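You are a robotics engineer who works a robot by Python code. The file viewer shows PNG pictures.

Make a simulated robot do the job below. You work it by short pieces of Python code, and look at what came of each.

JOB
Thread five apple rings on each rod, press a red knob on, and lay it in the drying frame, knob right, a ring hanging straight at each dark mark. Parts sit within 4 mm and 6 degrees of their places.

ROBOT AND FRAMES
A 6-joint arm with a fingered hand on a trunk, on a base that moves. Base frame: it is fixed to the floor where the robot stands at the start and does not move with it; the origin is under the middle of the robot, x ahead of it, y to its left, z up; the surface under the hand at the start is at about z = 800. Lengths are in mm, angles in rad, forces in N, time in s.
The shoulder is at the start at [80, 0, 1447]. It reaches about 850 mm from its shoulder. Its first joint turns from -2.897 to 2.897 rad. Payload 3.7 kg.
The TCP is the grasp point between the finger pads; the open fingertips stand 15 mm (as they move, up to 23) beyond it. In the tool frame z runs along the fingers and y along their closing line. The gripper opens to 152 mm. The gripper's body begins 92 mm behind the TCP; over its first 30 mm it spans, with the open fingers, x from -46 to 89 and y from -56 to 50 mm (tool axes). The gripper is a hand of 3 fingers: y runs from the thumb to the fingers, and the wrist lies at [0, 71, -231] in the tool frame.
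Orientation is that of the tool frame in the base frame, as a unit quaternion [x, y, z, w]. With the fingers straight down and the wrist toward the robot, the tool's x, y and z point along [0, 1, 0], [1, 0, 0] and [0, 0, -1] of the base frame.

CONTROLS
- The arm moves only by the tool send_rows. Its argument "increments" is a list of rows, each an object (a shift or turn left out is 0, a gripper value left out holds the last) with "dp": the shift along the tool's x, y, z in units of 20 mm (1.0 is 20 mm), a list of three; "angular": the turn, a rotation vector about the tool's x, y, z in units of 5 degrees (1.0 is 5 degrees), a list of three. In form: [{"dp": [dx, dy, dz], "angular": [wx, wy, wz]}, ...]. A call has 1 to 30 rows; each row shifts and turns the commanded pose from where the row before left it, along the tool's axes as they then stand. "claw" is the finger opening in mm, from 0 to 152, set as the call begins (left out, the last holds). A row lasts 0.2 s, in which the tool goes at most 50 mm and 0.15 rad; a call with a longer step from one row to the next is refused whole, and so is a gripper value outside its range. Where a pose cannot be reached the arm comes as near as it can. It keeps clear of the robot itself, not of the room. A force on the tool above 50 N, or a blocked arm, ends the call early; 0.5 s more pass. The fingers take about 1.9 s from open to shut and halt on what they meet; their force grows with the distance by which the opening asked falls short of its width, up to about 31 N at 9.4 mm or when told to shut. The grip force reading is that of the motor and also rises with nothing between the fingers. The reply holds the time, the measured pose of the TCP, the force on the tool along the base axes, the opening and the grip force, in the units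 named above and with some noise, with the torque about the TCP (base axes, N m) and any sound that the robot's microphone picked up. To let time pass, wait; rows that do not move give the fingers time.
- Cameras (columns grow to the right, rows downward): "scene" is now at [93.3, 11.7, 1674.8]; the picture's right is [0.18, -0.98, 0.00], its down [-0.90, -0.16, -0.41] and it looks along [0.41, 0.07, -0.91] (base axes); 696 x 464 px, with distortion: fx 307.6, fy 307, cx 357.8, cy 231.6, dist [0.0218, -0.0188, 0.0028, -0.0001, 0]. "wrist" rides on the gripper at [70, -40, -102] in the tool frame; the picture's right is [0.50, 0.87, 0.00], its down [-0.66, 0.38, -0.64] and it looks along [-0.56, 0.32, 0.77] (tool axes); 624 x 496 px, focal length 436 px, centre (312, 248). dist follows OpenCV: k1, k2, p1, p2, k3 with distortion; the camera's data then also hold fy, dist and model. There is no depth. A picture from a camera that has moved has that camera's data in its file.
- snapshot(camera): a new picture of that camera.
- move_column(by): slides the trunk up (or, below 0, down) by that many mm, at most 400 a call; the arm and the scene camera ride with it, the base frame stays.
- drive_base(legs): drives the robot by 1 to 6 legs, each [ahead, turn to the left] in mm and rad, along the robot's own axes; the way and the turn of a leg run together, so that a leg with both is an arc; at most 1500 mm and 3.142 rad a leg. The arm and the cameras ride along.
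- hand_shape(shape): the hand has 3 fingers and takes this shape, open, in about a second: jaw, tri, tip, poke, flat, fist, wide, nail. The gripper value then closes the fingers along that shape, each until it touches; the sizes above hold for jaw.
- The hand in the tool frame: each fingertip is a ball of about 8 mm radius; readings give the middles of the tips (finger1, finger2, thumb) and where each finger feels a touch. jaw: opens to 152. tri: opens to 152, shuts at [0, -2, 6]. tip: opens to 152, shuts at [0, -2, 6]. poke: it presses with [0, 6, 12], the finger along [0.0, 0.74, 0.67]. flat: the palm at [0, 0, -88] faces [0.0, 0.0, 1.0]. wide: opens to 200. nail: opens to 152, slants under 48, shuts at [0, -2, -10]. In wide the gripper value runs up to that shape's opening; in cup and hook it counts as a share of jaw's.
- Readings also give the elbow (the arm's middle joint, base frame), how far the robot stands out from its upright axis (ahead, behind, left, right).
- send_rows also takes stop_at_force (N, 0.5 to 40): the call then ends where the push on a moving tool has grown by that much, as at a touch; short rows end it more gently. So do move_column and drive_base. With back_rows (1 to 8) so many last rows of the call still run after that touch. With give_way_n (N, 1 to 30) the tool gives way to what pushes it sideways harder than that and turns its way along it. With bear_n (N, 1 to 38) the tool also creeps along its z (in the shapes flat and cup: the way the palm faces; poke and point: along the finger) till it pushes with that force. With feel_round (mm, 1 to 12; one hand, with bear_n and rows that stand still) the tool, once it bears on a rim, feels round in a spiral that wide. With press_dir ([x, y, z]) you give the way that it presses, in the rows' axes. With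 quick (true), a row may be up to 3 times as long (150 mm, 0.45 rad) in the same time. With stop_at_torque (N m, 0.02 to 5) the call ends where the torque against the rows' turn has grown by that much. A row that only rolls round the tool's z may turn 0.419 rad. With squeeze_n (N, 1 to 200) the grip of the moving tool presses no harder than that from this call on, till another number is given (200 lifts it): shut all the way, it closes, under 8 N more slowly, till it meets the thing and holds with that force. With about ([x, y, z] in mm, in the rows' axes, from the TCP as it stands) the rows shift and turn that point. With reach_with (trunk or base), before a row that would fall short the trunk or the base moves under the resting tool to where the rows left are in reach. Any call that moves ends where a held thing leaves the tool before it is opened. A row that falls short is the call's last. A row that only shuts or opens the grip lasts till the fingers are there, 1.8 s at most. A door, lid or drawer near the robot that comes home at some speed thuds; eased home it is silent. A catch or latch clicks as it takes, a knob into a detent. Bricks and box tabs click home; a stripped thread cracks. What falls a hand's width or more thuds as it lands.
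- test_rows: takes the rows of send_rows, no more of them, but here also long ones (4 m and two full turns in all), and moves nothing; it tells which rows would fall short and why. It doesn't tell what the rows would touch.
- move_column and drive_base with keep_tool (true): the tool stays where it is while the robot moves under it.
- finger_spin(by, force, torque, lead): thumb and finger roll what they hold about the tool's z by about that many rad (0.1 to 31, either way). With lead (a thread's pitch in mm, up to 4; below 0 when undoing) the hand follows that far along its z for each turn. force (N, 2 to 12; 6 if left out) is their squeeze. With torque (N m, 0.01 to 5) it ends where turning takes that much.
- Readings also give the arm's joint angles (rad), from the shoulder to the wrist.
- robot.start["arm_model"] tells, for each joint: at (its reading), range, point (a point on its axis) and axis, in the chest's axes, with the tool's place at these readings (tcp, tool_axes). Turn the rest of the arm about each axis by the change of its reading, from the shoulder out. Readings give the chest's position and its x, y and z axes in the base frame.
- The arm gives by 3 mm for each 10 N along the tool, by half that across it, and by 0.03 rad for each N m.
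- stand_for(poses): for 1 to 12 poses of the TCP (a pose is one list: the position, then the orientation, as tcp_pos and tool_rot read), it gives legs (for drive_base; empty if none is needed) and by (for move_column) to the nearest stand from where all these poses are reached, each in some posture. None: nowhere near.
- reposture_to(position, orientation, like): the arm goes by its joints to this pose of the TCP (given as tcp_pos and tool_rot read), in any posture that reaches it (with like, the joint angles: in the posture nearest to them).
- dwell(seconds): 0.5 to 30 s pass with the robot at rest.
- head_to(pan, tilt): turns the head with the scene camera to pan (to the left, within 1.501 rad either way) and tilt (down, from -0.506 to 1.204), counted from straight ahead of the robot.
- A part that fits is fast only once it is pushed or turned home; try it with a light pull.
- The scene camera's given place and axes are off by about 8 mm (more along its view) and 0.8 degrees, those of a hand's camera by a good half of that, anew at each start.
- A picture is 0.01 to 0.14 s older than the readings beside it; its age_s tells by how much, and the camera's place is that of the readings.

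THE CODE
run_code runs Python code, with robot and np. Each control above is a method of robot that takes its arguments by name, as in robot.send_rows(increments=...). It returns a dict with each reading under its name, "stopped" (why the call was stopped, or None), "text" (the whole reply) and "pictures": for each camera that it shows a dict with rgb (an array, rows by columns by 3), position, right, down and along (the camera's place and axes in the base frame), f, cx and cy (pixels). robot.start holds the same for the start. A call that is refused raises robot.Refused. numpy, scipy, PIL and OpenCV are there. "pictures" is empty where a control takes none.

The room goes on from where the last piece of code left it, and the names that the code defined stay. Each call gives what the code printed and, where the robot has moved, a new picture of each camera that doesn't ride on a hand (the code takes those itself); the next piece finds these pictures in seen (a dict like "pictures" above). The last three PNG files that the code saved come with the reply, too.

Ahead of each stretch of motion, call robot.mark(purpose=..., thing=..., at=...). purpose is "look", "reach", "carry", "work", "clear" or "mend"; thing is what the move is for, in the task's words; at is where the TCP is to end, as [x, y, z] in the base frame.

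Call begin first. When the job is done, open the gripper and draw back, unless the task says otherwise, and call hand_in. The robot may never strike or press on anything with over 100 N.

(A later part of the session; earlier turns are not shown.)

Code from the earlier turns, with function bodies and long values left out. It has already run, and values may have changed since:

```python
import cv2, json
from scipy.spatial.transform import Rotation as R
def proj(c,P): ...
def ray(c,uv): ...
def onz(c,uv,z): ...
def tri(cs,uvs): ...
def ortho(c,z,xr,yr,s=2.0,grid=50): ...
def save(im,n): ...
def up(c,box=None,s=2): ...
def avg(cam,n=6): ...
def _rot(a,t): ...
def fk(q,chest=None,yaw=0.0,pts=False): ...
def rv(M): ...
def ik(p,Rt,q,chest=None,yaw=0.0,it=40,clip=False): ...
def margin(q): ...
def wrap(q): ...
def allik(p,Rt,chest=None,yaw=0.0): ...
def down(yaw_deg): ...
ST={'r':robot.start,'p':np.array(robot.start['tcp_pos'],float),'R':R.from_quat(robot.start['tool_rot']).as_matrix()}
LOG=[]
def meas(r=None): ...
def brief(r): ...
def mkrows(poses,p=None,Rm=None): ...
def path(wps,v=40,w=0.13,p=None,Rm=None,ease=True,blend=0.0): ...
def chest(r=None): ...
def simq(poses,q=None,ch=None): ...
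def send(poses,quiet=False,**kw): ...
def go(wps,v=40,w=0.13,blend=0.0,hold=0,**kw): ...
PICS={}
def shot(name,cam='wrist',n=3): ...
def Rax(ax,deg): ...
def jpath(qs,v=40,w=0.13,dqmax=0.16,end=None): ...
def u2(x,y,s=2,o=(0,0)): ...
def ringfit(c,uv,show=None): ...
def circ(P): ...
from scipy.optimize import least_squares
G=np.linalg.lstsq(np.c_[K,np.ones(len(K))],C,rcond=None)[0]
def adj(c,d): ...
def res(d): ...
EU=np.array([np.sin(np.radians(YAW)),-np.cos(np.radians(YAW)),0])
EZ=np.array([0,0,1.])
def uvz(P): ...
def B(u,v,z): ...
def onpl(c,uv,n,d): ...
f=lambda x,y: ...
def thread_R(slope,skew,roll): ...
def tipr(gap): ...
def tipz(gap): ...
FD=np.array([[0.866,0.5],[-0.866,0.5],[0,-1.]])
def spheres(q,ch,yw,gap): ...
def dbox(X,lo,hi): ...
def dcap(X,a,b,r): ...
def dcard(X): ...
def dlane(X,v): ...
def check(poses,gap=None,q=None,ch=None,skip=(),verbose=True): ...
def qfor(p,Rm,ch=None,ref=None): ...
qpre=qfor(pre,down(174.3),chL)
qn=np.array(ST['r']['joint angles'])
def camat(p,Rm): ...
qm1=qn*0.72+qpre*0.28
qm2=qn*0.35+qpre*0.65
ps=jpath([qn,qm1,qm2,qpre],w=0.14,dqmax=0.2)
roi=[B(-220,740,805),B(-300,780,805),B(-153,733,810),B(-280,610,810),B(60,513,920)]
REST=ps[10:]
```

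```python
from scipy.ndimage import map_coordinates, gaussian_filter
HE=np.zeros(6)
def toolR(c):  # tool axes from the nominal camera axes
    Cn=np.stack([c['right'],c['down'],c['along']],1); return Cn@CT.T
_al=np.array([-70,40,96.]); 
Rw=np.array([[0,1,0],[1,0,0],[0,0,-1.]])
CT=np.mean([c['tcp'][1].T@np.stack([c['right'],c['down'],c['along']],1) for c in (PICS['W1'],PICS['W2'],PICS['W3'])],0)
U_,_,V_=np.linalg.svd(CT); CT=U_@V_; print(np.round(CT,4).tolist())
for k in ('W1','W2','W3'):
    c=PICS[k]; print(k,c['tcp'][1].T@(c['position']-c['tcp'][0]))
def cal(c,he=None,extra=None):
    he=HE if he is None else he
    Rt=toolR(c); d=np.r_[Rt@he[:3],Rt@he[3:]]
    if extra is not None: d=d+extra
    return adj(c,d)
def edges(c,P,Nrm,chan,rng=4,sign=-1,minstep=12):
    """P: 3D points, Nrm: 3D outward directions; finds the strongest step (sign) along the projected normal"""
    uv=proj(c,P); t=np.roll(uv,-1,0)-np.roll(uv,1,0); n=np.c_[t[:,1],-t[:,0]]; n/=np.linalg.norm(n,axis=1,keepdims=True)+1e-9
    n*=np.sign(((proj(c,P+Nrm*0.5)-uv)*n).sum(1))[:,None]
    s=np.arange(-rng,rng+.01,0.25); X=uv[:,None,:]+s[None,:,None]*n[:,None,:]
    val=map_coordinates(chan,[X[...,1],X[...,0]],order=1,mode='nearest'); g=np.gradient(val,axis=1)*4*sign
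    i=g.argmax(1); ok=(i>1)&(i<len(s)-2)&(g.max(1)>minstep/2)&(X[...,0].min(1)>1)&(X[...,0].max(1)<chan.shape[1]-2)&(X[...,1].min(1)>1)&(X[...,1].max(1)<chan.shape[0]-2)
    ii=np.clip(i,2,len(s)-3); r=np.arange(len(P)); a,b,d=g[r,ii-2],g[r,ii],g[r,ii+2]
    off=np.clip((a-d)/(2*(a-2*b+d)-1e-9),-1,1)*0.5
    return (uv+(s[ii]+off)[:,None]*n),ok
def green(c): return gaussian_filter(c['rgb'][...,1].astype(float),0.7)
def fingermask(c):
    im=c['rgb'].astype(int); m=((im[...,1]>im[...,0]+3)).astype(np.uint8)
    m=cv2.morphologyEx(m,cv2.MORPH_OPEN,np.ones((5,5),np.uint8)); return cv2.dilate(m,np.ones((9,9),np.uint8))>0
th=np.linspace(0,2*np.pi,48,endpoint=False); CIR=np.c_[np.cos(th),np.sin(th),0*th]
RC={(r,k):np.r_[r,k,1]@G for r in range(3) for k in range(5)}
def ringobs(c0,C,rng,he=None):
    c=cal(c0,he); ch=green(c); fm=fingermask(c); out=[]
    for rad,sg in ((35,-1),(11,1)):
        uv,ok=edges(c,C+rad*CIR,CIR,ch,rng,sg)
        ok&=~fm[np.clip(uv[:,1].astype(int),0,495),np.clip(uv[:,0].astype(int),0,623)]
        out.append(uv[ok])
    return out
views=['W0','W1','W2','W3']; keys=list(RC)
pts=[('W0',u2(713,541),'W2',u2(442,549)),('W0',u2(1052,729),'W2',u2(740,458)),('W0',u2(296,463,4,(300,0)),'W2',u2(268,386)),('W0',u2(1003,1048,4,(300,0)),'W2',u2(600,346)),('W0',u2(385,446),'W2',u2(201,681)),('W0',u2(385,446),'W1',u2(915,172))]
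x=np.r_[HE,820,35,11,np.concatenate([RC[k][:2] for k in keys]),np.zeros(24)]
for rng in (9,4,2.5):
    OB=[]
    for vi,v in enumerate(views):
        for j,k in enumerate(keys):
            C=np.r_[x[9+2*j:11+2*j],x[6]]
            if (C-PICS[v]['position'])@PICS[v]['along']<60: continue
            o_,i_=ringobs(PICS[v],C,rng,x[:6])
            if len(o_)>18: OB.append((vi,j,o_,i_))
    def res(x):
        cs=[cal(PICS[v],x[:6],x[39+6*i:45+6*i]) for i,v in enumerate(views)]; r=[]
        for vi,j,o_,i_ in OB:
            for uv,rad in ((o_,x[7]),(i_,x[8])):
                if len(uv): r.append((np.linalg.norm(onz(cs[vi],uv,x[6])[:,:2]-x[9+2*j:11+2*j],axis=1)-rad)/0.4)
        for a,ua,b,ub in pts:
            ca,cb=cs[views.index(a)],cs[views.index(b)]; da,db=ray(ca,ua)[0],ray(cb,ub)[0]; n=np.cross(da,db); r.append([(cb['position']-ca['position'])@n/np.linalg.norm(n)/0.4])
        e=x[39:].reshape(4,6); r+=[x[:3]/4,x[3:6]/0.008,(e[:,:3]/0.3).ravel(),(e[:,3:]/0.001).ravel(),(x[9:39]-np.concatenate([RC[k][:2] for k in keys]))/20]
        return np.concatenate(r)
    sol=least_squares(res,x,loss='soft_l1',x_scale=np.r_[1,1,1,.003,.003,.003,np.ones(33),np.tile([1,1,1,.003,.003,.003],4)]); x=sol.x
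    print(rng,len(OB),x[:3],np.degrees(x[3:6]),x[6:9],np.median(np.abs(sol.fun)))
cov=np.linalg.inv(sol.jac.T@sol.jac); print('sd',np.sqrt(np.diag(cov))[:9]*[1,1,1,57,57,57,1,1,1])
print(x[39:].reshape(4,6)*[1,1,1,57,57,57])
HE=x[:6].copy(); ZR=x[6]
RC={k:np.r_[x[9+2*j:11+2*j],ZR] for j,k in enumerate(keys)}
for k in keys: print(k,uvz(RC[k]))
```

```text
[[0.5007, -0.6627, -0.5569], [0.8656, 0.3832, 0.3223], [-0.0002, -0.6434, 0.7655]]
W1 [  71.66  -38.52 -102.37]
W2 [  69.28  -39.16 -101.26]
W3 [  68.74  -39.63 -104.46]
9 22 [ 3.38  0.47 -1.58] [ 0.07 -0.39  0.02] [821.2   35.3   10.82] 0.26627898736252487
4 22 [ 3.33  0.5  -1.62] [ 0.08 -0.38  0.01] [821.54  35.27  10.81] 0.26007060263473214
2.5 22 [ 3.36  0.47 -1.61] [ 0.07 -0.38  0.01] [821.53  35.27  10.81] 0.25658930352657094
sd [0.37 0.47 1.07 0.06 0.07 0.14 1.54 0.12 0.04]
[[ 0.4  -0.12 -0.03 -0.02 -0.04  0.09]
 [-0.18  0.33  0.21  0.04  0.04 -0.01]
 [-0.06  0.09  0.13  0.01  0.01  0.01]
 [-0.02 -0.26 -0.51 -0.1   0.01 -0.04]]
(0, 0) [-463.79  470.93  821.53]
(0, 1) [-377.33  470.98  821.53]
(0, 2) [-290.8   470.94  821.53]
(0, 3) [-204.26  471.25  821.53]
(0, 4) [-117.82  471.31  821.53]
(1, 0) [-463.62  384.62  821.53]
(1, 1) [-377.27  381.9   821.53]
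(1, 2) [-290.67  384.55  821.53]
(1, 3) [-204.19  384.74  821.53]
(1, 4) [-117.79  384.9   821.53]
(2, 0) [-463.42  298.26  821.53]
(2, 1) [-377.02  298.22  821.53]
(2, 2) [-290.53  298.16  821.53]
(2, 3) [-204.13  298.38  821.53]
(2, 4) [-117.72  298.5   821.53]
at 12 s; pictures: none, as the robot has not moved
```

```python
for i in range(4):
    r=robot.snapshot(camera='wrist'); c=r['pictures']['wrist']; print(c['position'],c['along'].tolist(),list(r.keys()))
def tcp_of(c):
    Rt=toolR(c); return c['position']-Rt@np.array([70,-40,-102.]),Rt
print('cmd',ST['p'],'read',meas()[0],'from cam',tcp_of(PICS['W3'])[0], np.degrees(rv(tcp_of(PICS['W3'])[1]@ST['R'].T)))
for k in ('W0','W1','W2'): print(k,PICS[k].get('tcp',[0])[0],tcp_of(PICS[k])[0])
W0c,W1c,W2c,W3c=[cal(PICS[k]) for k in views]
o=(300,0); f=lambda x,y:u2(x,y,4,o)
for nm,a,b in [('mark4 r1',f(842,275),u2(333,239)),('mark5 r1',f(500,622),u2(352,380)),('mark5 r2',f(740,800),u2(460,360)),('mark5 r3',f(942,948),u2(553,343)),('sup base',f(296,463),u2(268,386)),('sup top',f(1003,1048),u2(600,346)),('sup top near',f(222,668),u2(298,452)),('card',u2(713,541),u2(442,549)),('knob',f(1008,1272),u2(680,389)),('board',u2(388,687),u2(366,819)),('post',u2(366,700),u2(360,838)),('post2',u2(310,678),u2(314,858))]:
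    p,e=tri([W0c,W2c],[a,b]); print(nm,uvz(p),e)
save(up(PICS['W3'],(100,20,300,210),6),'a.png'); save(up(PICS['W2'],(120,140,320,290),6),'b.png')
```

```text
[ 626.7  189.5 1194.1] [-0.2675, 0.5837, -0.7666] ['stopped', 'text', 'taken', 'pictures']
[ 626.7  189.5 1194.1] [-0.2675, 0.5837, -0.7666] ['stopped', 'text', 'taken', 'pictures']
[ 626.7  189.5 1194.1] [-0.2675, 0.5837, -0.7666] ['stopped', 'text', 'taken', 'pictures']
[ 626.7  189.5 1194.1] [-0.2675, 0.5837, -0.7666] ['stopped', 'text', 'taken', 'pictures']
cmd [ 593.99  262.3  1090.  ] read [ 593.6  261.4 1089.5] from cam [ 593.57  262.81 1091.96] [-0.17  0.14  0.02]
W0 0 [518.84 130.68 922.53]
W1 [ 469.2  137.7 1020.8] [ 470.59  135.79 1021.31]
W2 [ 555.5  195.4 1051. ] [ 556.35  194.51 1050.43]
mark4 r1 [-248.46  566.06  826.03] [array([-0.2,  1.6]), array([-0.7, -0.8])]
mark5 r1 [-194.97  566.63  824.53] [array([-0.5,  1.3]), array([-0.4, -0.8])]
mark5 r2 [-195.38  611.92  826.08] [array([-0.4,  0.8]), array([-0.2, -0.6])]
mark5 r3 [-195.27  656.92  825.73] [array([-0.4,  0.7]), array([-0.2, -0.6])]
sup base [-188.61  541.81  795.77] [array([-0.1,  0.4]), array([-0.1, -0.3])]
sup top [-188.42  683.5   823.57] [array([ 0.2, -0.2]), array([0.1, 0.1])]
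sup top near [-168.17  543.19  820.76] [array([ 0. , -0.1]), array([0., 0.])]
card [-91.61 608.87 794.85] [array([-0.3,  0.2]), array([ 0. , -0.3])]
knob [-155.52  735.61  819.39] [array([ 0.8, -0.9]), array([0.2, 0.7])]
board [ 56.83 551.53 793.75] [array([ 0.8, -0.1]), array([-0.4,  0.5])]
post [ 59.52 544.78 801.85] [array([ 1.1, -0.1]), array([-0.6,  0.7])]
post2 [ 57.84 520.12 802.8 ] [array([1.9, 0. ]), array([-1.2,  1.1])]
at 12 s; pictures: a.png, b.png
```

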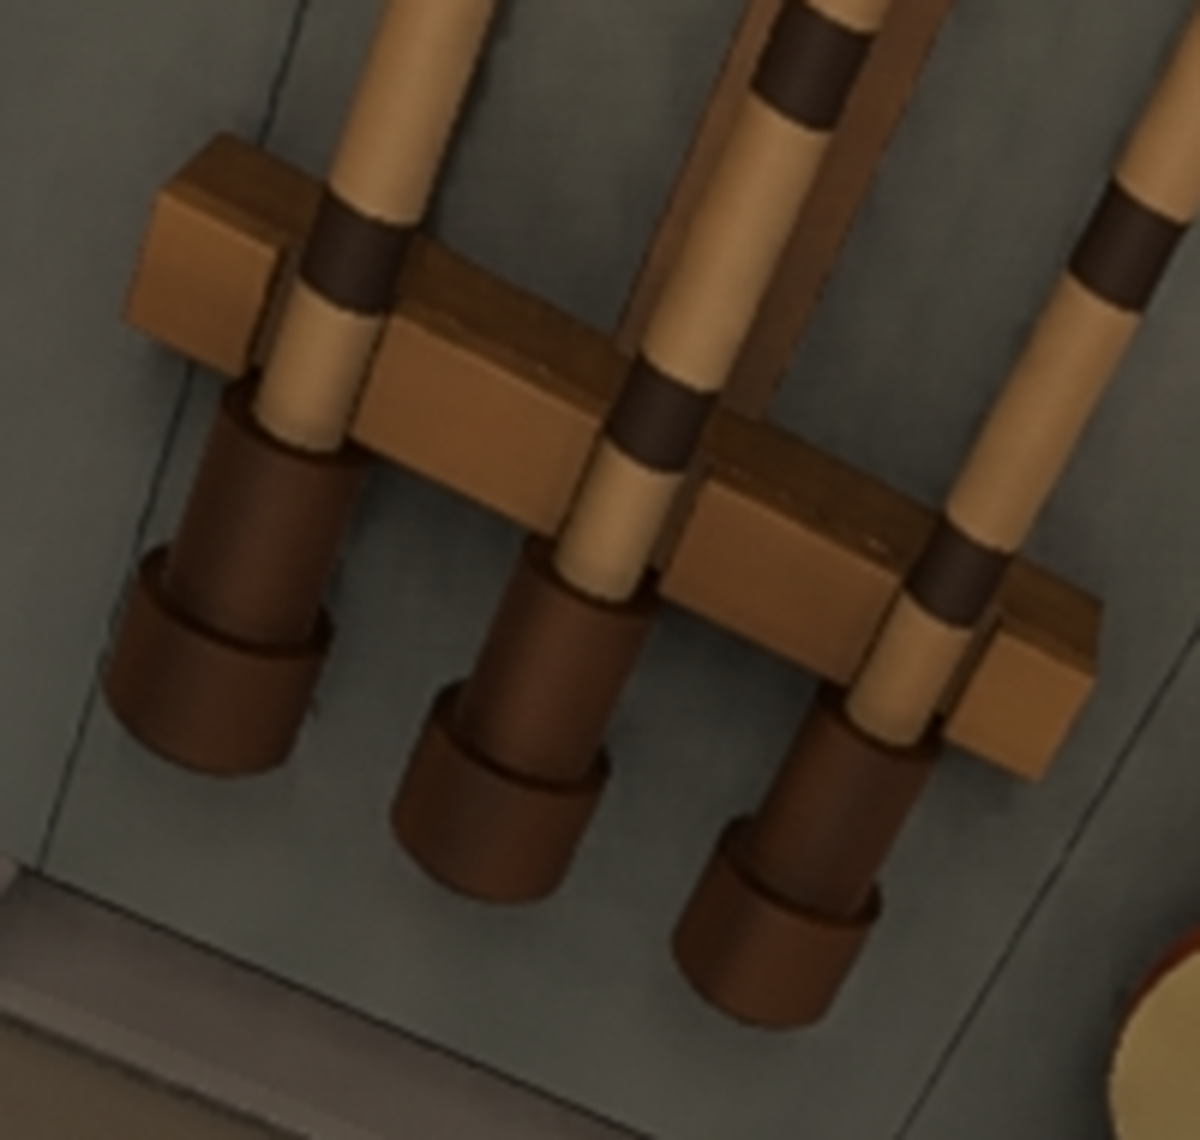

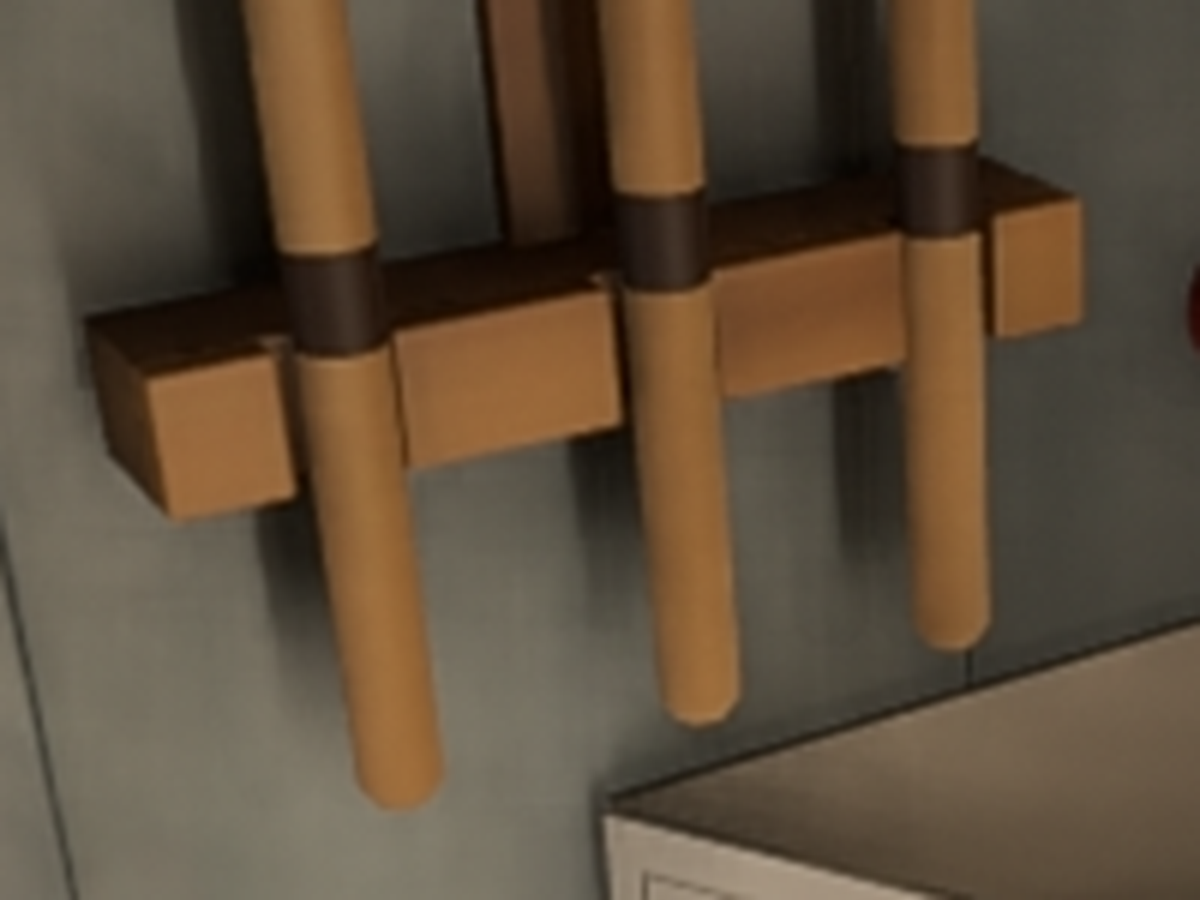

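```python
PICS['W0']['tcp']=(np.array([518.8,131.9,922.6]),R.from_quat([0.707,0.707,0,-0.001]).as_matrix())
def cal(c,he=None,extra=None):
    he=HE if he is None else he
    Rt=toolR(c); c=dict(c)
    c['position']=0.75*(c['tcp'][0]+Rt@np.array([70,-40,-102.]))+0.25*c['position']
    d=np.r_[Rt@he[:3],Rt@he[3:]]
    if extra is not None: d=d+extra
    return adj(c,d)
RC[(1,1)]=B(-377.2,384.6,821.5)
x=np.r_[HE,821,35,11,np.concatenate([RC[k][:2] for k in keys]),np.zeros(24)]
for rng in (4,2.5):
    OB=[]
    for vi,v in enumerate(views):
        for j,k in enumerate(keys):
            C=np.r_[x[9+2*j:11+2*j],x[6]]
            if (C-PICS[v]['position'])@PICS[v]['along']<60: continue
            o_,i_=ringobs(PICS[v],C,rng,x[:6])
            if len(o_)>18: OB.append((vi,j,o_,i_))
    sol=least_squares(res,x,loss='soft_l1',x_scale=np.r_[1,1,1,.003,.003,.003,np.ones(33),np.tile([1,1,1,.003,.003,.003],4)]); x=sol.x
    print(rng,len(OB),x[:3],np.degrees(x[3:6]),x[6:9],np.median(np.abs(sol.fun)),sol.cost)
print(x[39:].reshape(4,6)*[1,1,1,57,57,57])
HE=x[:6].copy(); ZR=x[6]
RC={k:np.r_[x[9+2*j:11+2*j],ZR] for j,k in enumerate(keys)}
print(np.array([uvz(RC[k]) for k in keys]).round(1).tolist())
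W0c,W1c,W2c,W3c=[cal(PICS[k],None,x[39+6*i:45+6*i]) for i,k in enumerate(views)]
def circle3(C,a,r,n=40):
    a=a/np.linalg.norm(a); e1=np.cross(a,[0.3,0.2,0.93]); e1/=np.linalg.norm(e1); e2=np.cross(a,e1); t=np.linspace(0,2*np.pi,n)
    return C+r*(np.cos(t)[:,None]*e1+np.sin(t)[:,None]*e2)
def overlay(c,curves,box=None,s=2,col=(0,255,255)):
    im=up(c,box,s).copy(); o=np.array(box[:2]) if box else np.zeros(2)
    for P in curves:
        P=np.atleast_2d(P)
        if ((P-c['position'])@c['along']).min()<5: continue
        uv=((proj(c,P)-o+0.5)*s-0.5)
        if len(P)==1: cv2.drawMarker(im,tuple(uv[0].round().astype(int).tolist()),col,cv2.MARKER_CROSS,9,1)
        else: cv2.polylines(im,[(uv*16).round().astype(np.int32)],False,col,1,cv2.LINE_AA,4)
    return im
ROD=dict(fat=(20,13),thin=(55,10),m0=82,pitch=52.5,mw=14,L=367)
def rodcurves(F,a):
    cs=[circle3(F,a,ROD['fat'][1]),circle3(F+a*ROD['fat'][0],a,ROD['fat'][1]),circle3(F+a*ROD['thin'][0],a,ROD['thin'][1]),circle3(F+a*ROD['L'],a,4.5),circle3(F+a*(ROD['L']-2),a,6)]
    for k in range(5):
        for e in (-1,1): cs.append(circle3(F+a*(ROD['m0']+k*ROD['pitch']+e*ROD['mw']/2),a,6))
    return cs
cs=sum([rodcurves(B(-487.5,v,825),EU) for v in (566,611,656)],[])
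save(overlay(W3c,cs,(100,0,340,210),5),'a.png'); save(overlay(W2c,cs,(120,0,320,290),4),'b.png'); save(overlay(W0c,cs,(300,0,624,340),4),'c.png')
```

```text
4 22 [ 3.06  0.97 -1.3 ] [ 0.04 -0.37  0.27] [821.91  35.13  10.77] 0.26442886323836845 157.43445560509787
2.5 22 [ 3.08  1.03 -1.25] [ 0.04 -0.38  0.29] [821.94  35.12  10.77] 0.25453922928575956 147.26575713171331
[[-0.09 -0.04 -0.07 -0.01  0.02  0.08]
 [ 0.46  0.16  0.2   0.02  0.   -0.01]
 [ 0.02 -0.17 -0.07 -0.01 -0.02 -0.01]
 [-0.25  0.05 -0.03 -0.01  0.01 -0.04]]
[[-463.5, 471.7, 821.9], [-377.4, 471.3, 821.9], [-291.3, 470.9, 821.9], [-205.1, 470.8, 821.9], [-119.0, 470.4, 821.9], [-463.8, 385.7, 821.9], [-377.7, 382.6, 821.9], [-291.6, 384.9, 821.9], [-205.5, 384.7, 821.9], [-119.4, 384.4, 821.9], [-464.0, 299.7, 821.9], [-377.9, 299.3, 821.9], [-291.8, 298.9, 821.9], [-205.8, 298.7, 821.9], [-119.8, 298.4, 821.9]]
at 12 s; pictures: a.png, b.png, c.png
```

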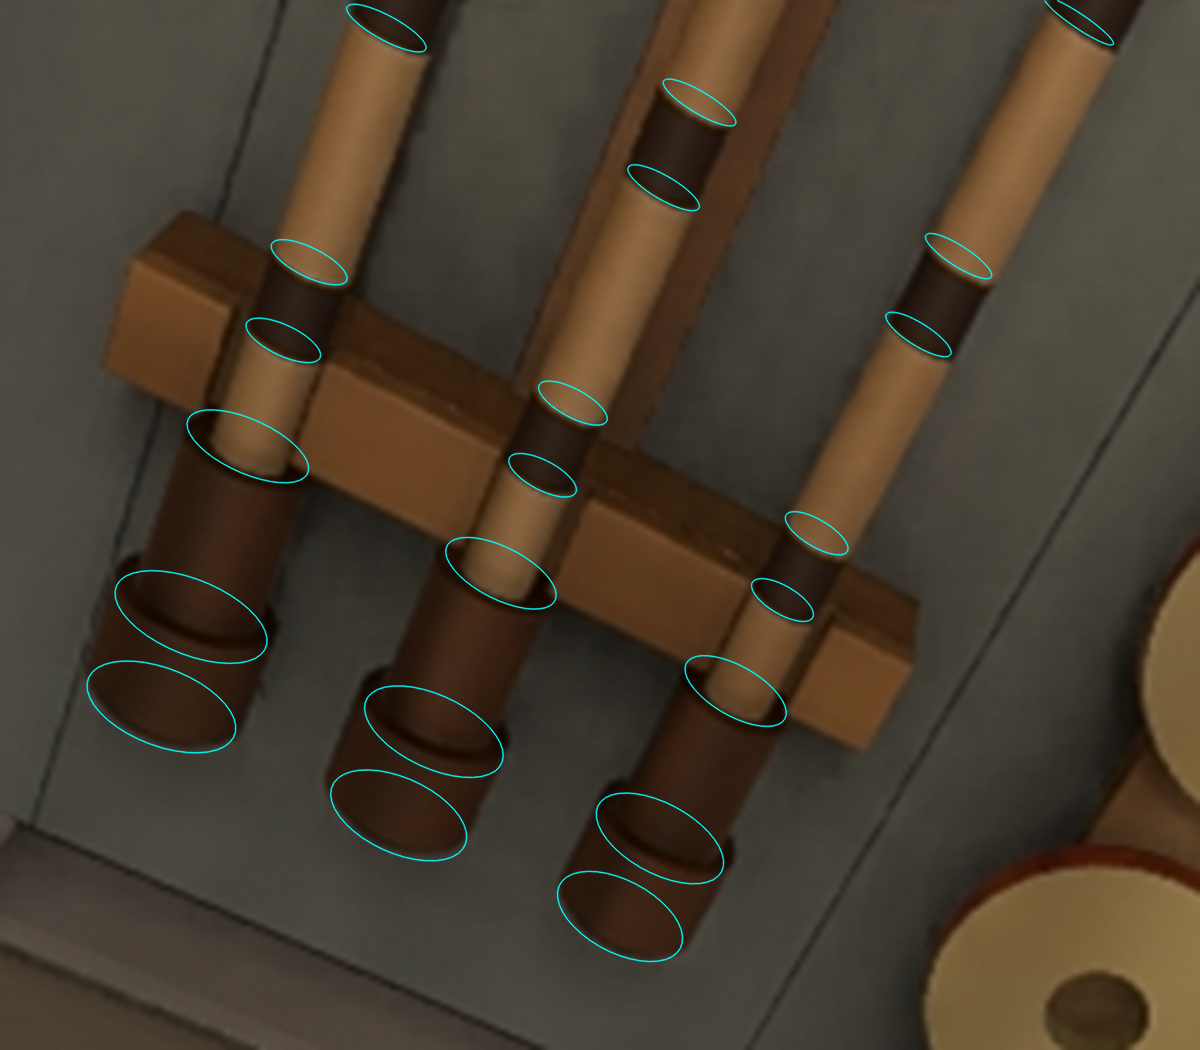

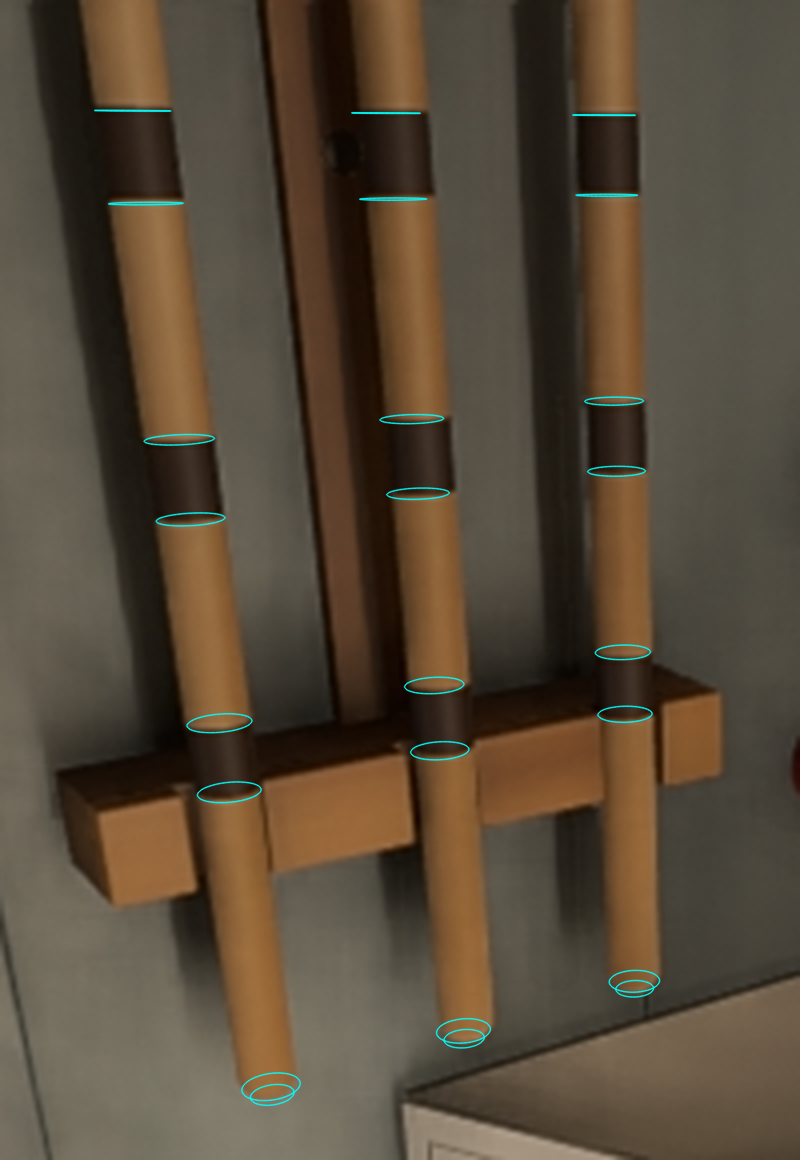

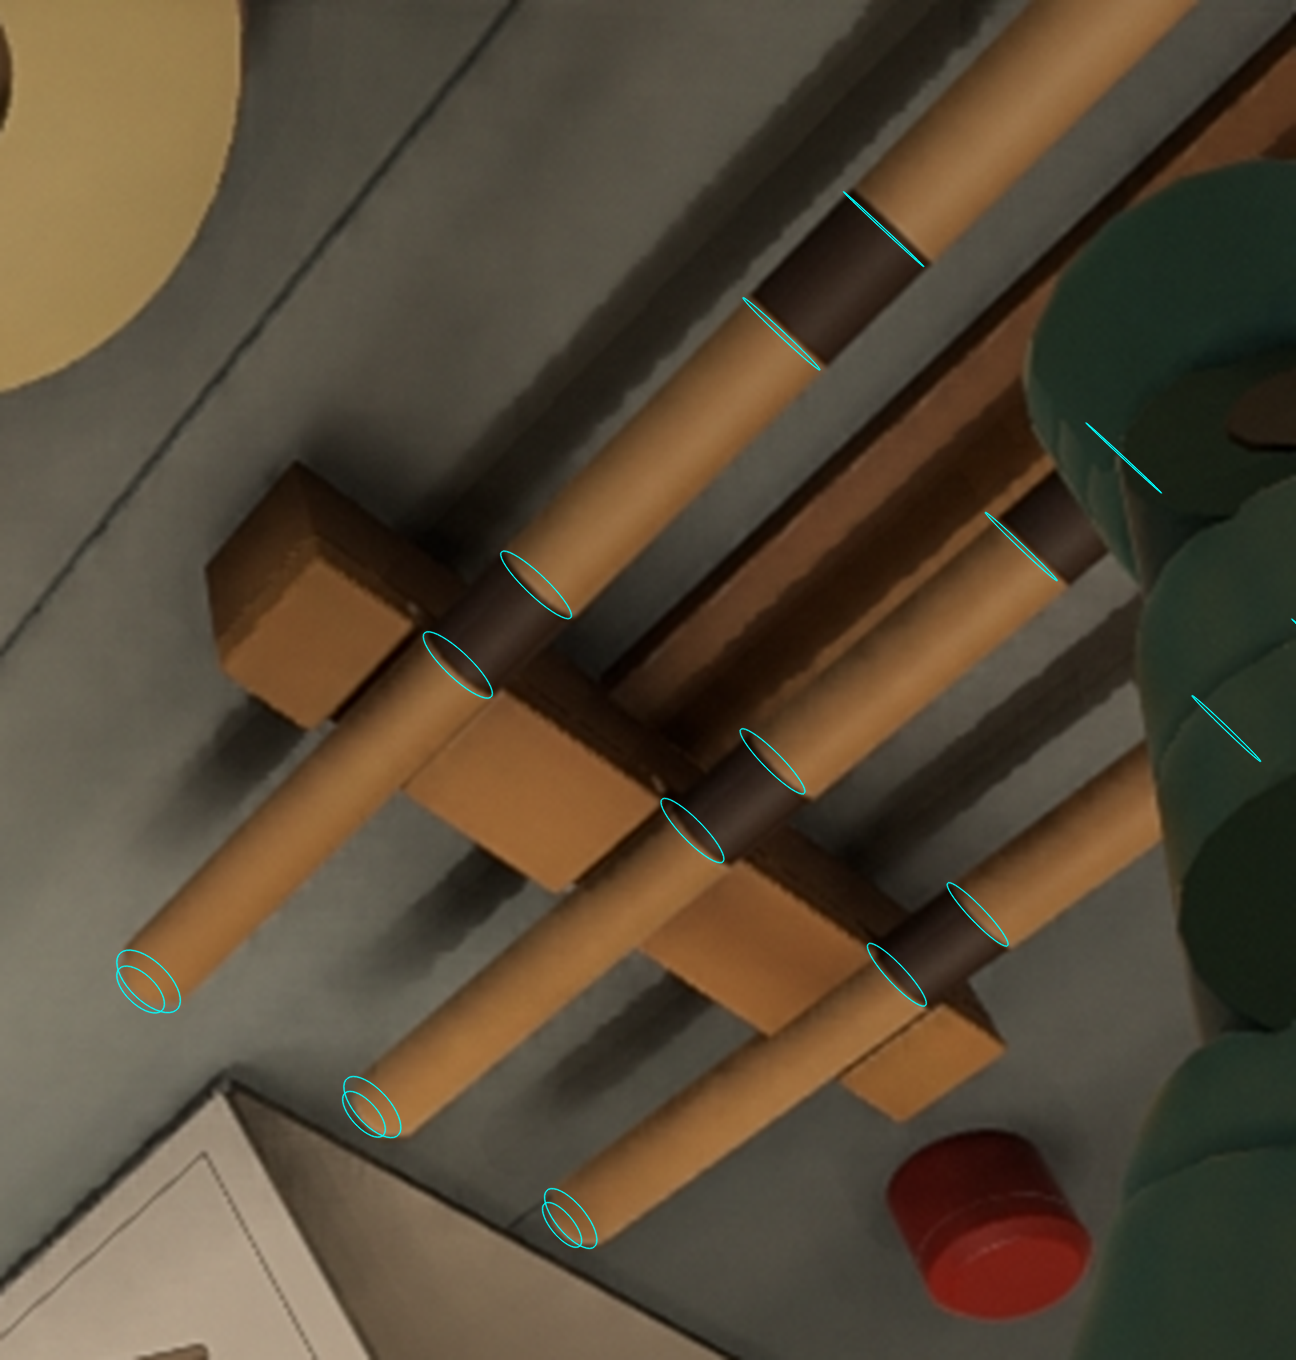

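```python
ROD.update(fat=(22,14),thin=(56,10),m0=81.7,L=366.5)
def column(by,**kw):
    c0=chest()[0]; r=robot.move_column(by=by,**kw); ST['r']=r; LOG.append(r['text'])
    if not kw.get('keep_tool'): ST['p']=ST['p']+[0,0,by]
    brief(r); print('chest',r['chest position'],r['joint angles'])
    if r['stopped']: ST['p'],ST['R']=meas(r)
    return r
OFF=np.array([-0.9,-1.0,0.2]); ST['p']=ST['p']+OFF   # mean of reading minus command so far
column(-190); shot('W4'); c=cal(PICS['W4'])
save(overlay(c,sum([rodcurves(B(-487.5,v,825.5),EU) for v in (566,612,656.5)],[])+[circle3(RC[k],EZ,35) for k in keys]),'a.png')
```

```text
t 14.7 p [593.8 261.2 901. ] dcmd [ 0.71 -0.1   0.8 ] rot err deg [ 0.09  0.08 -0.14] F [-1.1, 0.3, -0.2] gap 152.0 gf 0.0 stop None
chest [-0.6, -0.5, 1258.2] [-0.546, 0.799, 0.0, 1.239, -0.401, -1.461, -2.569]
at 15 s; pictures: scene, a.png
```

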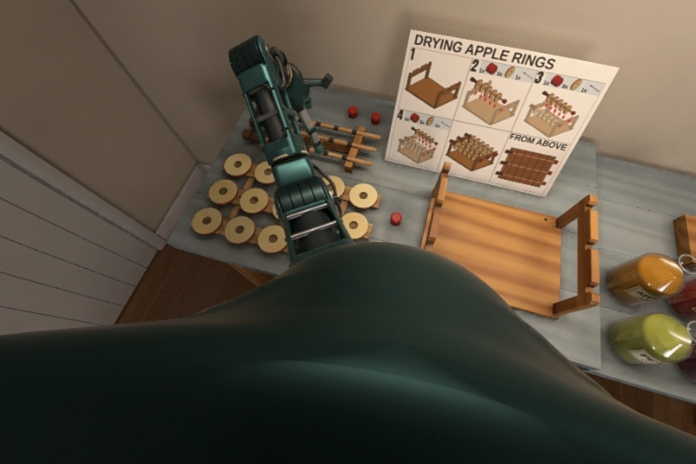

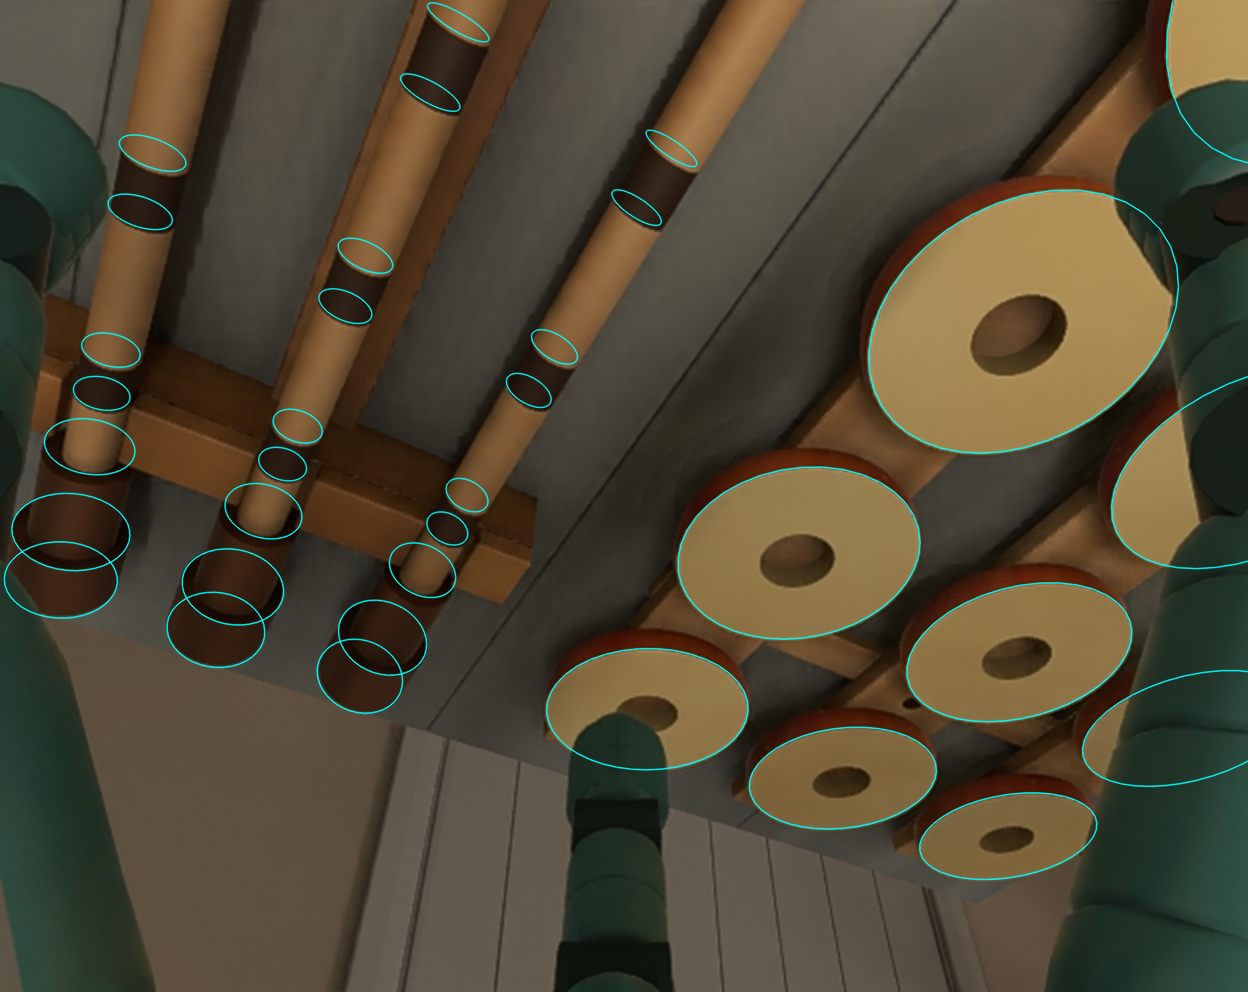

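```python
LG=140.0; RD=down(174.3)
g=B(-487.5+LG,566-4.7,828)
ps=path([(g+[0,0,30],RD)],v=9,ease=False)+path([(g,RD)],v=10,p=g+[0,0,30],Rm=RD)
check(ps,gap=44,skip=('stand',))
send(path([(g+[0,0,32],RD)],v=8,ease=False),claw=44)
shot('W5'); c=cal(PICS['W5']); p,Rm=meas()
tips=[p+Rm@np.array(t) for t in ST['r']['fingertips']]; print(ST['r']['fingertips'],uvz(np.array(tips)))
def ball(c,P,r=8): return circle3(P,P-c['position'],r)
save(overlay(c,sum([rodcurves(B(-487.5,v,825.5),EU) for v in (566,612,656.5)],[])+[ball(c,t) for t in tips]+[circle3(RC[k]-[0,0,10],EZ,35) for k in keys]),'a.png')
```

```text
n 10 ikerr 0.05 margin 0.45 dq 0.04 qend [-0.59  0.8   0.    0.94 -0.45 -1.21 -2.41] {'table': (12, 'f2', 9), 'rack': (29, 'f1', 9)}
t 16.6 p [592.6 290.9 861. ] dcmd [-0.44  0.87  1.  ] rot err deg [ 0.09  0.08 -0.14] F [0.2, 0.5, -0.9] gap 49.9 gf 10.3 stop None
   {"joints allow a turn about the tool's z of": [0.698, -0.349]}
[[27.6, 16.1, 7.3], [-26.8, 16.6, 7.0], [-1.1, -36.7, 7.0]] [[-320.77  544.6   853.69]
 [-375.17  544.23  854.06]
 [-349.34  597.47  853.95]]
at 17 s; pictures: scene, a.png
```

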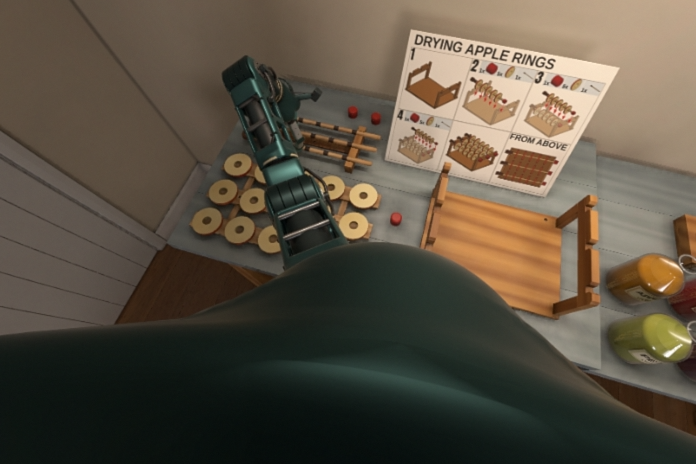

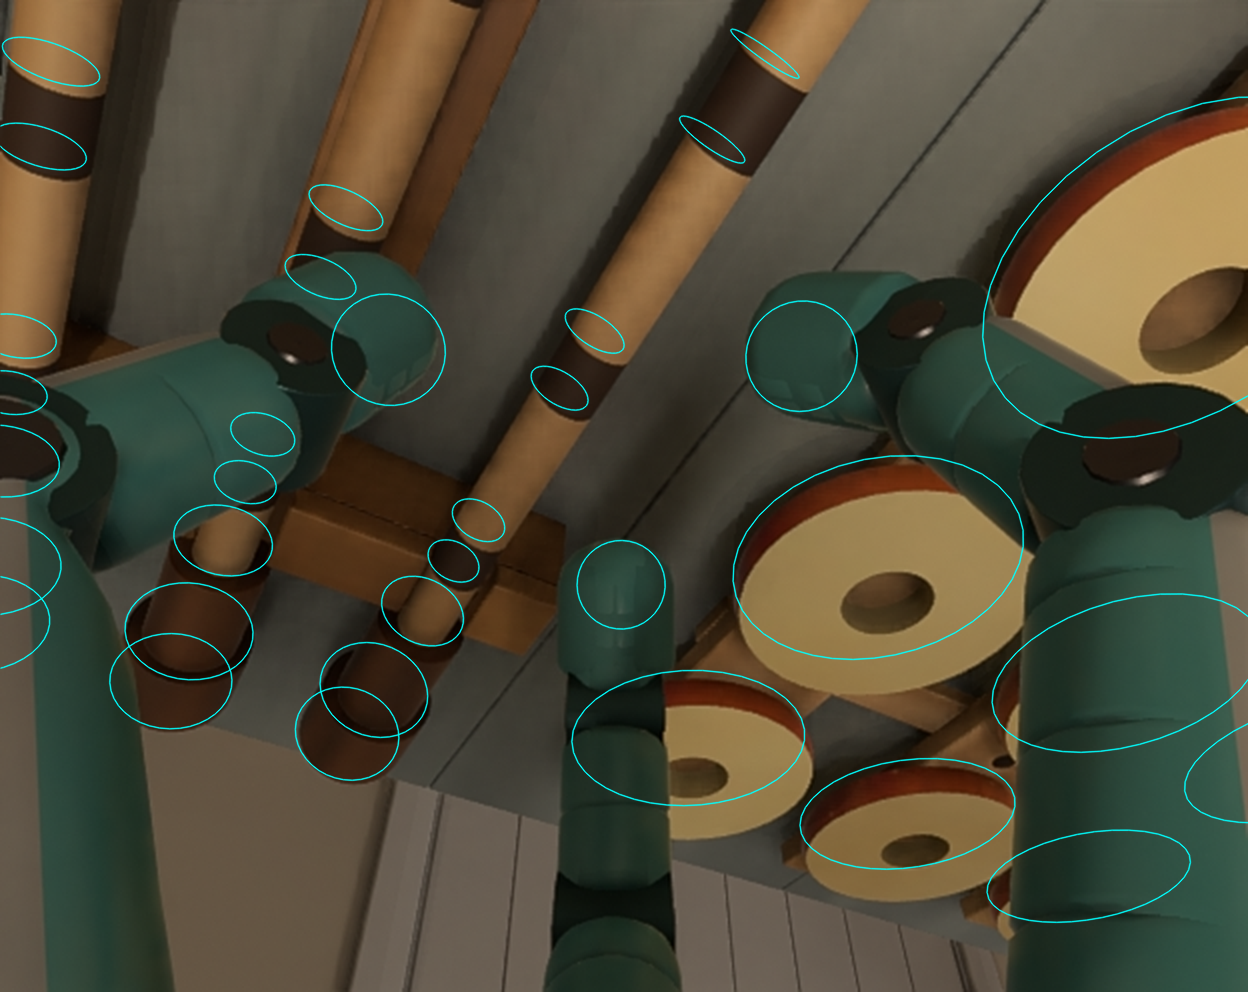

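```python
def toolcam(c=None):
    c=c or PICS['W5']; t=dict(c); t['position']=np.array([70,-40,-102.])+HE[:3]; M=R.from_rotvec(HE[3:]).as_matrix()@CT
    t['right'],t['down'],t['along']=M[:,0],M[:,1],M[:,2]; return t
tc=toolcam()
for off in (9,11):
    print('thumb bolts',onpl(tc,[u2(297,345),u2(15,447)],np.array([1.,0,0]),off))
    n=np.array([0.5,-0.866,0]); P=onpl(tc,[u2(917,318),u2(1130,448)],n,off); print('f1 bolts r,z',P@[0.866,0.5,0],P[:,2])
print('thumb back', onpl(tc,[u2(437,345),u2(425,295),u2(390,258),u2(340,252),u2(280,275),u2(222,325)],np.array([1.,0,0]),0))
print('open', onpl(toolcam(),[u2(107,185),u2(70,115),u2(20,88)],np.array([1.,0,0]),0))
save(up(PICS['W5'],(0,100,240,300),5),'a.png'); save(up(PICS['W5'],(360,110,624,300),5),'b.png')
print(tcp_of(PICS['W5'])[0],meas()[0],ST['p'])
```

```text
thumb bolts [[  9.   -46.36 -15.16]
 [  9.   -61.69 -44.8 ]]
f1 bolts r,z [47.89 58.39] [-10.48 -42.94]
thumb bolts [[ 11.   -46.13 -17.91]
 [ 11.   -60.98 -46.63]]
f1 bolts r,z [47.76 57.92] [-13.51 -44.91]
thumb back [[  0.   -30.27  11.71]
 [  0.   -34.46  23.68]
 [  0.   -41.61  29.54]
 [  0.   -48.58  24.24]
 [  0.   -53.88  10.99]
 [  0.   -56.25  -5.36]]
open [[  0.   -78.    13.18]
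 [  0.   -88.46  25.91]
 [  0.   -95.32  26.6 ]]
[593.75 290.1  861.75] [592.6 290.9 861. ] [593.04 290.03 860.  ]
at 17 s; pictures: a.png, b.png
```

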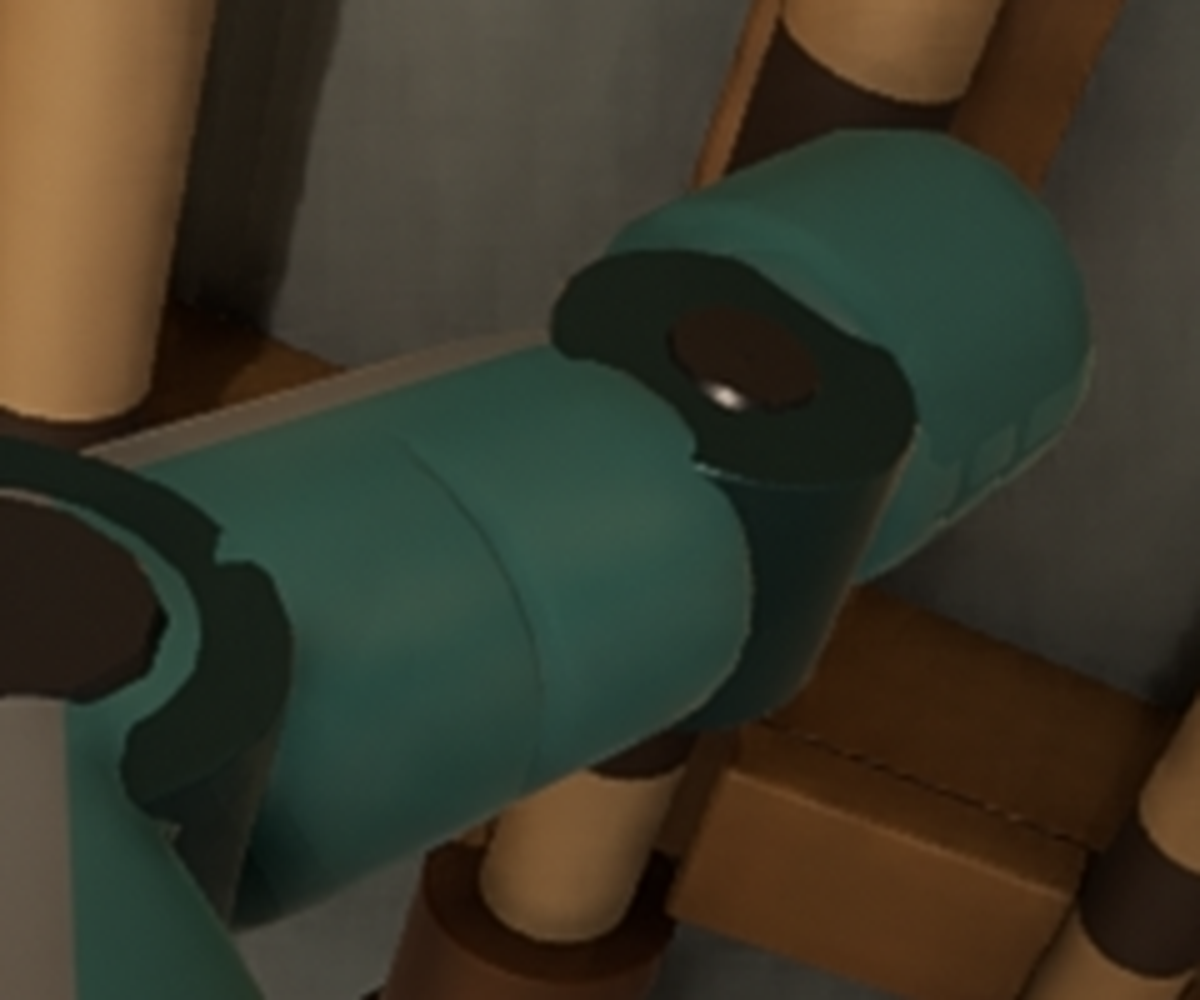

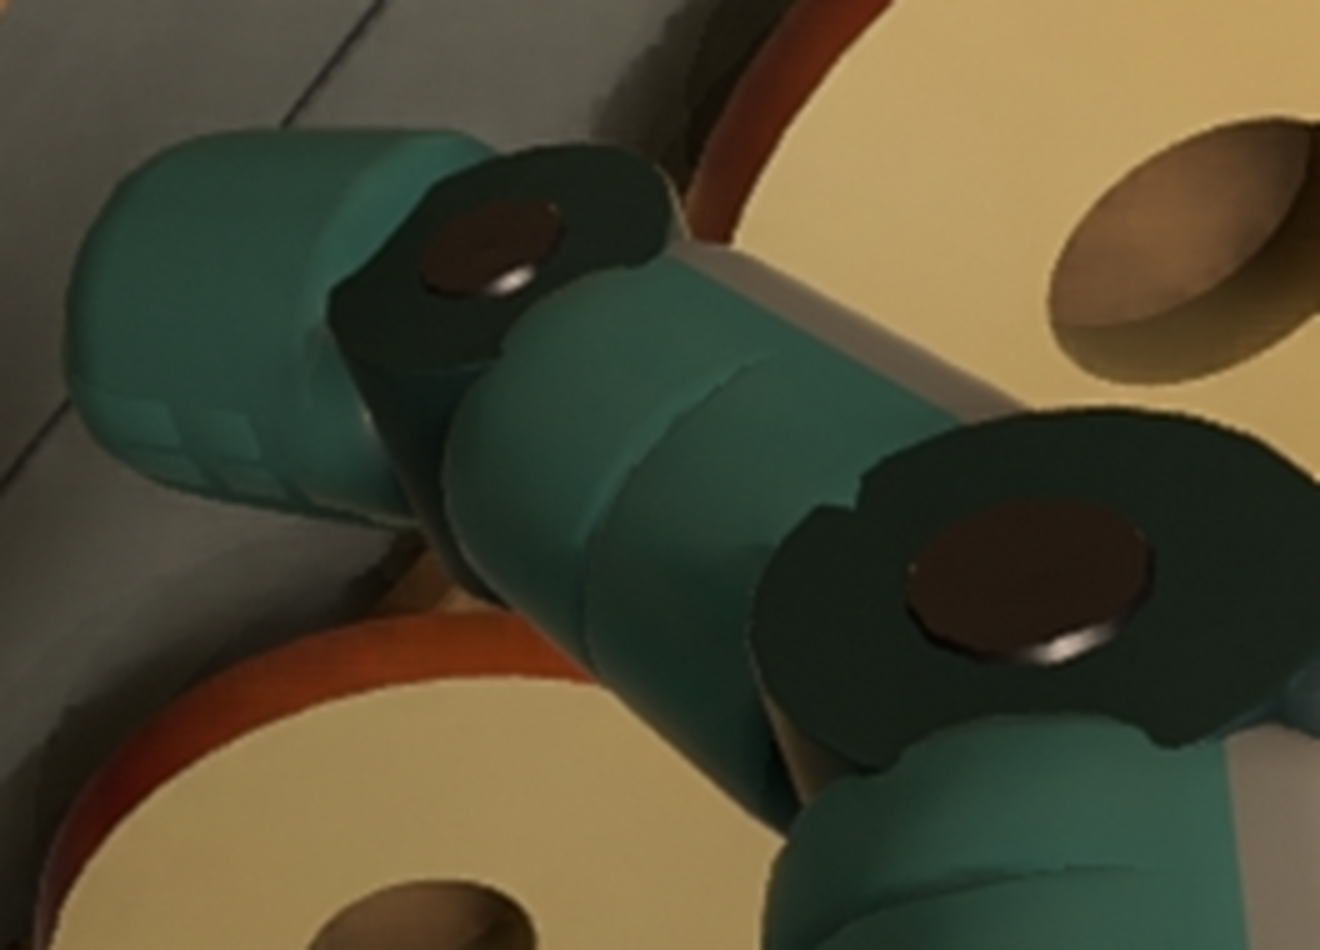

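```python
def spheres(q,ch,yw,gap):
    p,Rm,P,A=fk(q,ch,yw,True); S=[]; r=tipr(gap)
    prof=np.array([[r,6.5,8.5],[r+13*(1-max(0,r-34)/70)+max(0,34-r)*0.15,-13,10.5],[60+(r-34)*0.4,-44,12],[46,-88,13]])
    for k,d in enumerate(FD):
        for j in range(3):
            for f in (0,0.33,0.66):
                a=prof[j]+(prof[j+1]-prof[j])*f; S.append((f'f{k}',p+Rm@np.r_[d*a[0],a[1]],a[2]))
    for z in (-100,-125):
        for a in np.arange(0,6.28,0.785): S.append(('body',p+Rm@np.array([36*np.cos(a),36*np.sin(a),z]),19))
    S.append(('cam',p+Rm@np.array([72,-40,-108.]),24))
    b=p+Rm@np.array([0,0,-141.])
    for f in np.linspace(0,1,4): S.append(('wrist',b+(P[5]-b)*f,50))
    for f in np.linspace(0,1,8): S.append(('fore',P[5]+(P[3]-P[5])*f,55 if f<0.9 else 65))
    return [s[0] for s in S],uvz(np.array([s[1] for s in S])),np.array([s[2] for s in S])
def still(n=1): return [(ST['p'],ST['R'])]*n
g=B(-487.5+LG,566-4.7,829.5)
go([(g,RD)],v=10,claw=37,stop_at_force=8) if False else go([(g,RD)],v=9,claw=37)
r=send(still(1),claw=0,squeeze_n=25); print(r['text'])
shot('W6'); c=cal(PICS['W6'])
save(overlay(c,sum([rodcurves(B(-487.5,v,825.5),EU) for v in (566,612,656.5)],[])),'a.png')
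```

```text
t 18.1 p [593.2 291.1 827.7] dcmd [ 0.16  1.07 -1.8 ] rot err deg [ 0.01  0.16 -0.14] F [0.3, -0.5, 0.1] gap 36.8 gf 0.1 stop None
   {"joints allow a turn about the tool's z of": [0.524, -0.349]}
t 19.6 p [591.3 290.1 829.9] dcmd [-1.74  0.07  0.4 ] rot err deg [ 0.01  0.16 -0.14] F [-2.4, 0.6, -0.5] gap 9.6 gf 0.0 stop None
   {'mean force': [-0.44, 0.11, 0.18], 'touch': [[11.0, -0.2, 2.6], [-11.3, 0.7, 2.4], [0.4, -10.6, 2.4]], "joints allow a turn about the tool's z of": [0.524, -0.349]}
clock: 19.6
tcp_pos: [591.3, 290.1, 829.9]
tool_rot: [-0.67, 0.742, 0.001, -0.001]
ft_force: [-2.4, 0.6, -0.5]
mean force: [-0.44, 0.11, 0.18]
wrist_torque: [0.01, -0.01, 0.01]
finger_gap: 9.6
grasp_force: 0.0
shape: jaw
fingertips: [[9.9, 6.2, 7.0], [-10.3, 6.0, 7.1], [0.2, -15.9, 5.5]]
touch: [[11.0, -0.2, 2.6], [-11.3, 0.7, 2.4], [0.4, -10.6, 2.4]]
joint angles: [-0.592, 0.805, 0.0, 0.951, -0.452, -1.222, -2.409]
elbow: [306.6, 154.0, 1046.4]
joints allow a turn about the tool's z of: [0.524, -0.349]
trunk travel left (down, up): [-617.0, 223.0]
robot x, y, heading: [1.1, -0.0, -0.002]
stands out: [656.0, 268.0, 351.0, 304.0]
chest position: [-0.6, -0.2, 1258.2]
chest axes: [[1.0, 0.0001, 0.0002], [-0.0001, 1.0, -0.0002], [-0.0002, 0.0002, 1.0]]
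head pan, tilt: [0.182, 1.145]
at 20 s; pictures: scene, a.png
```

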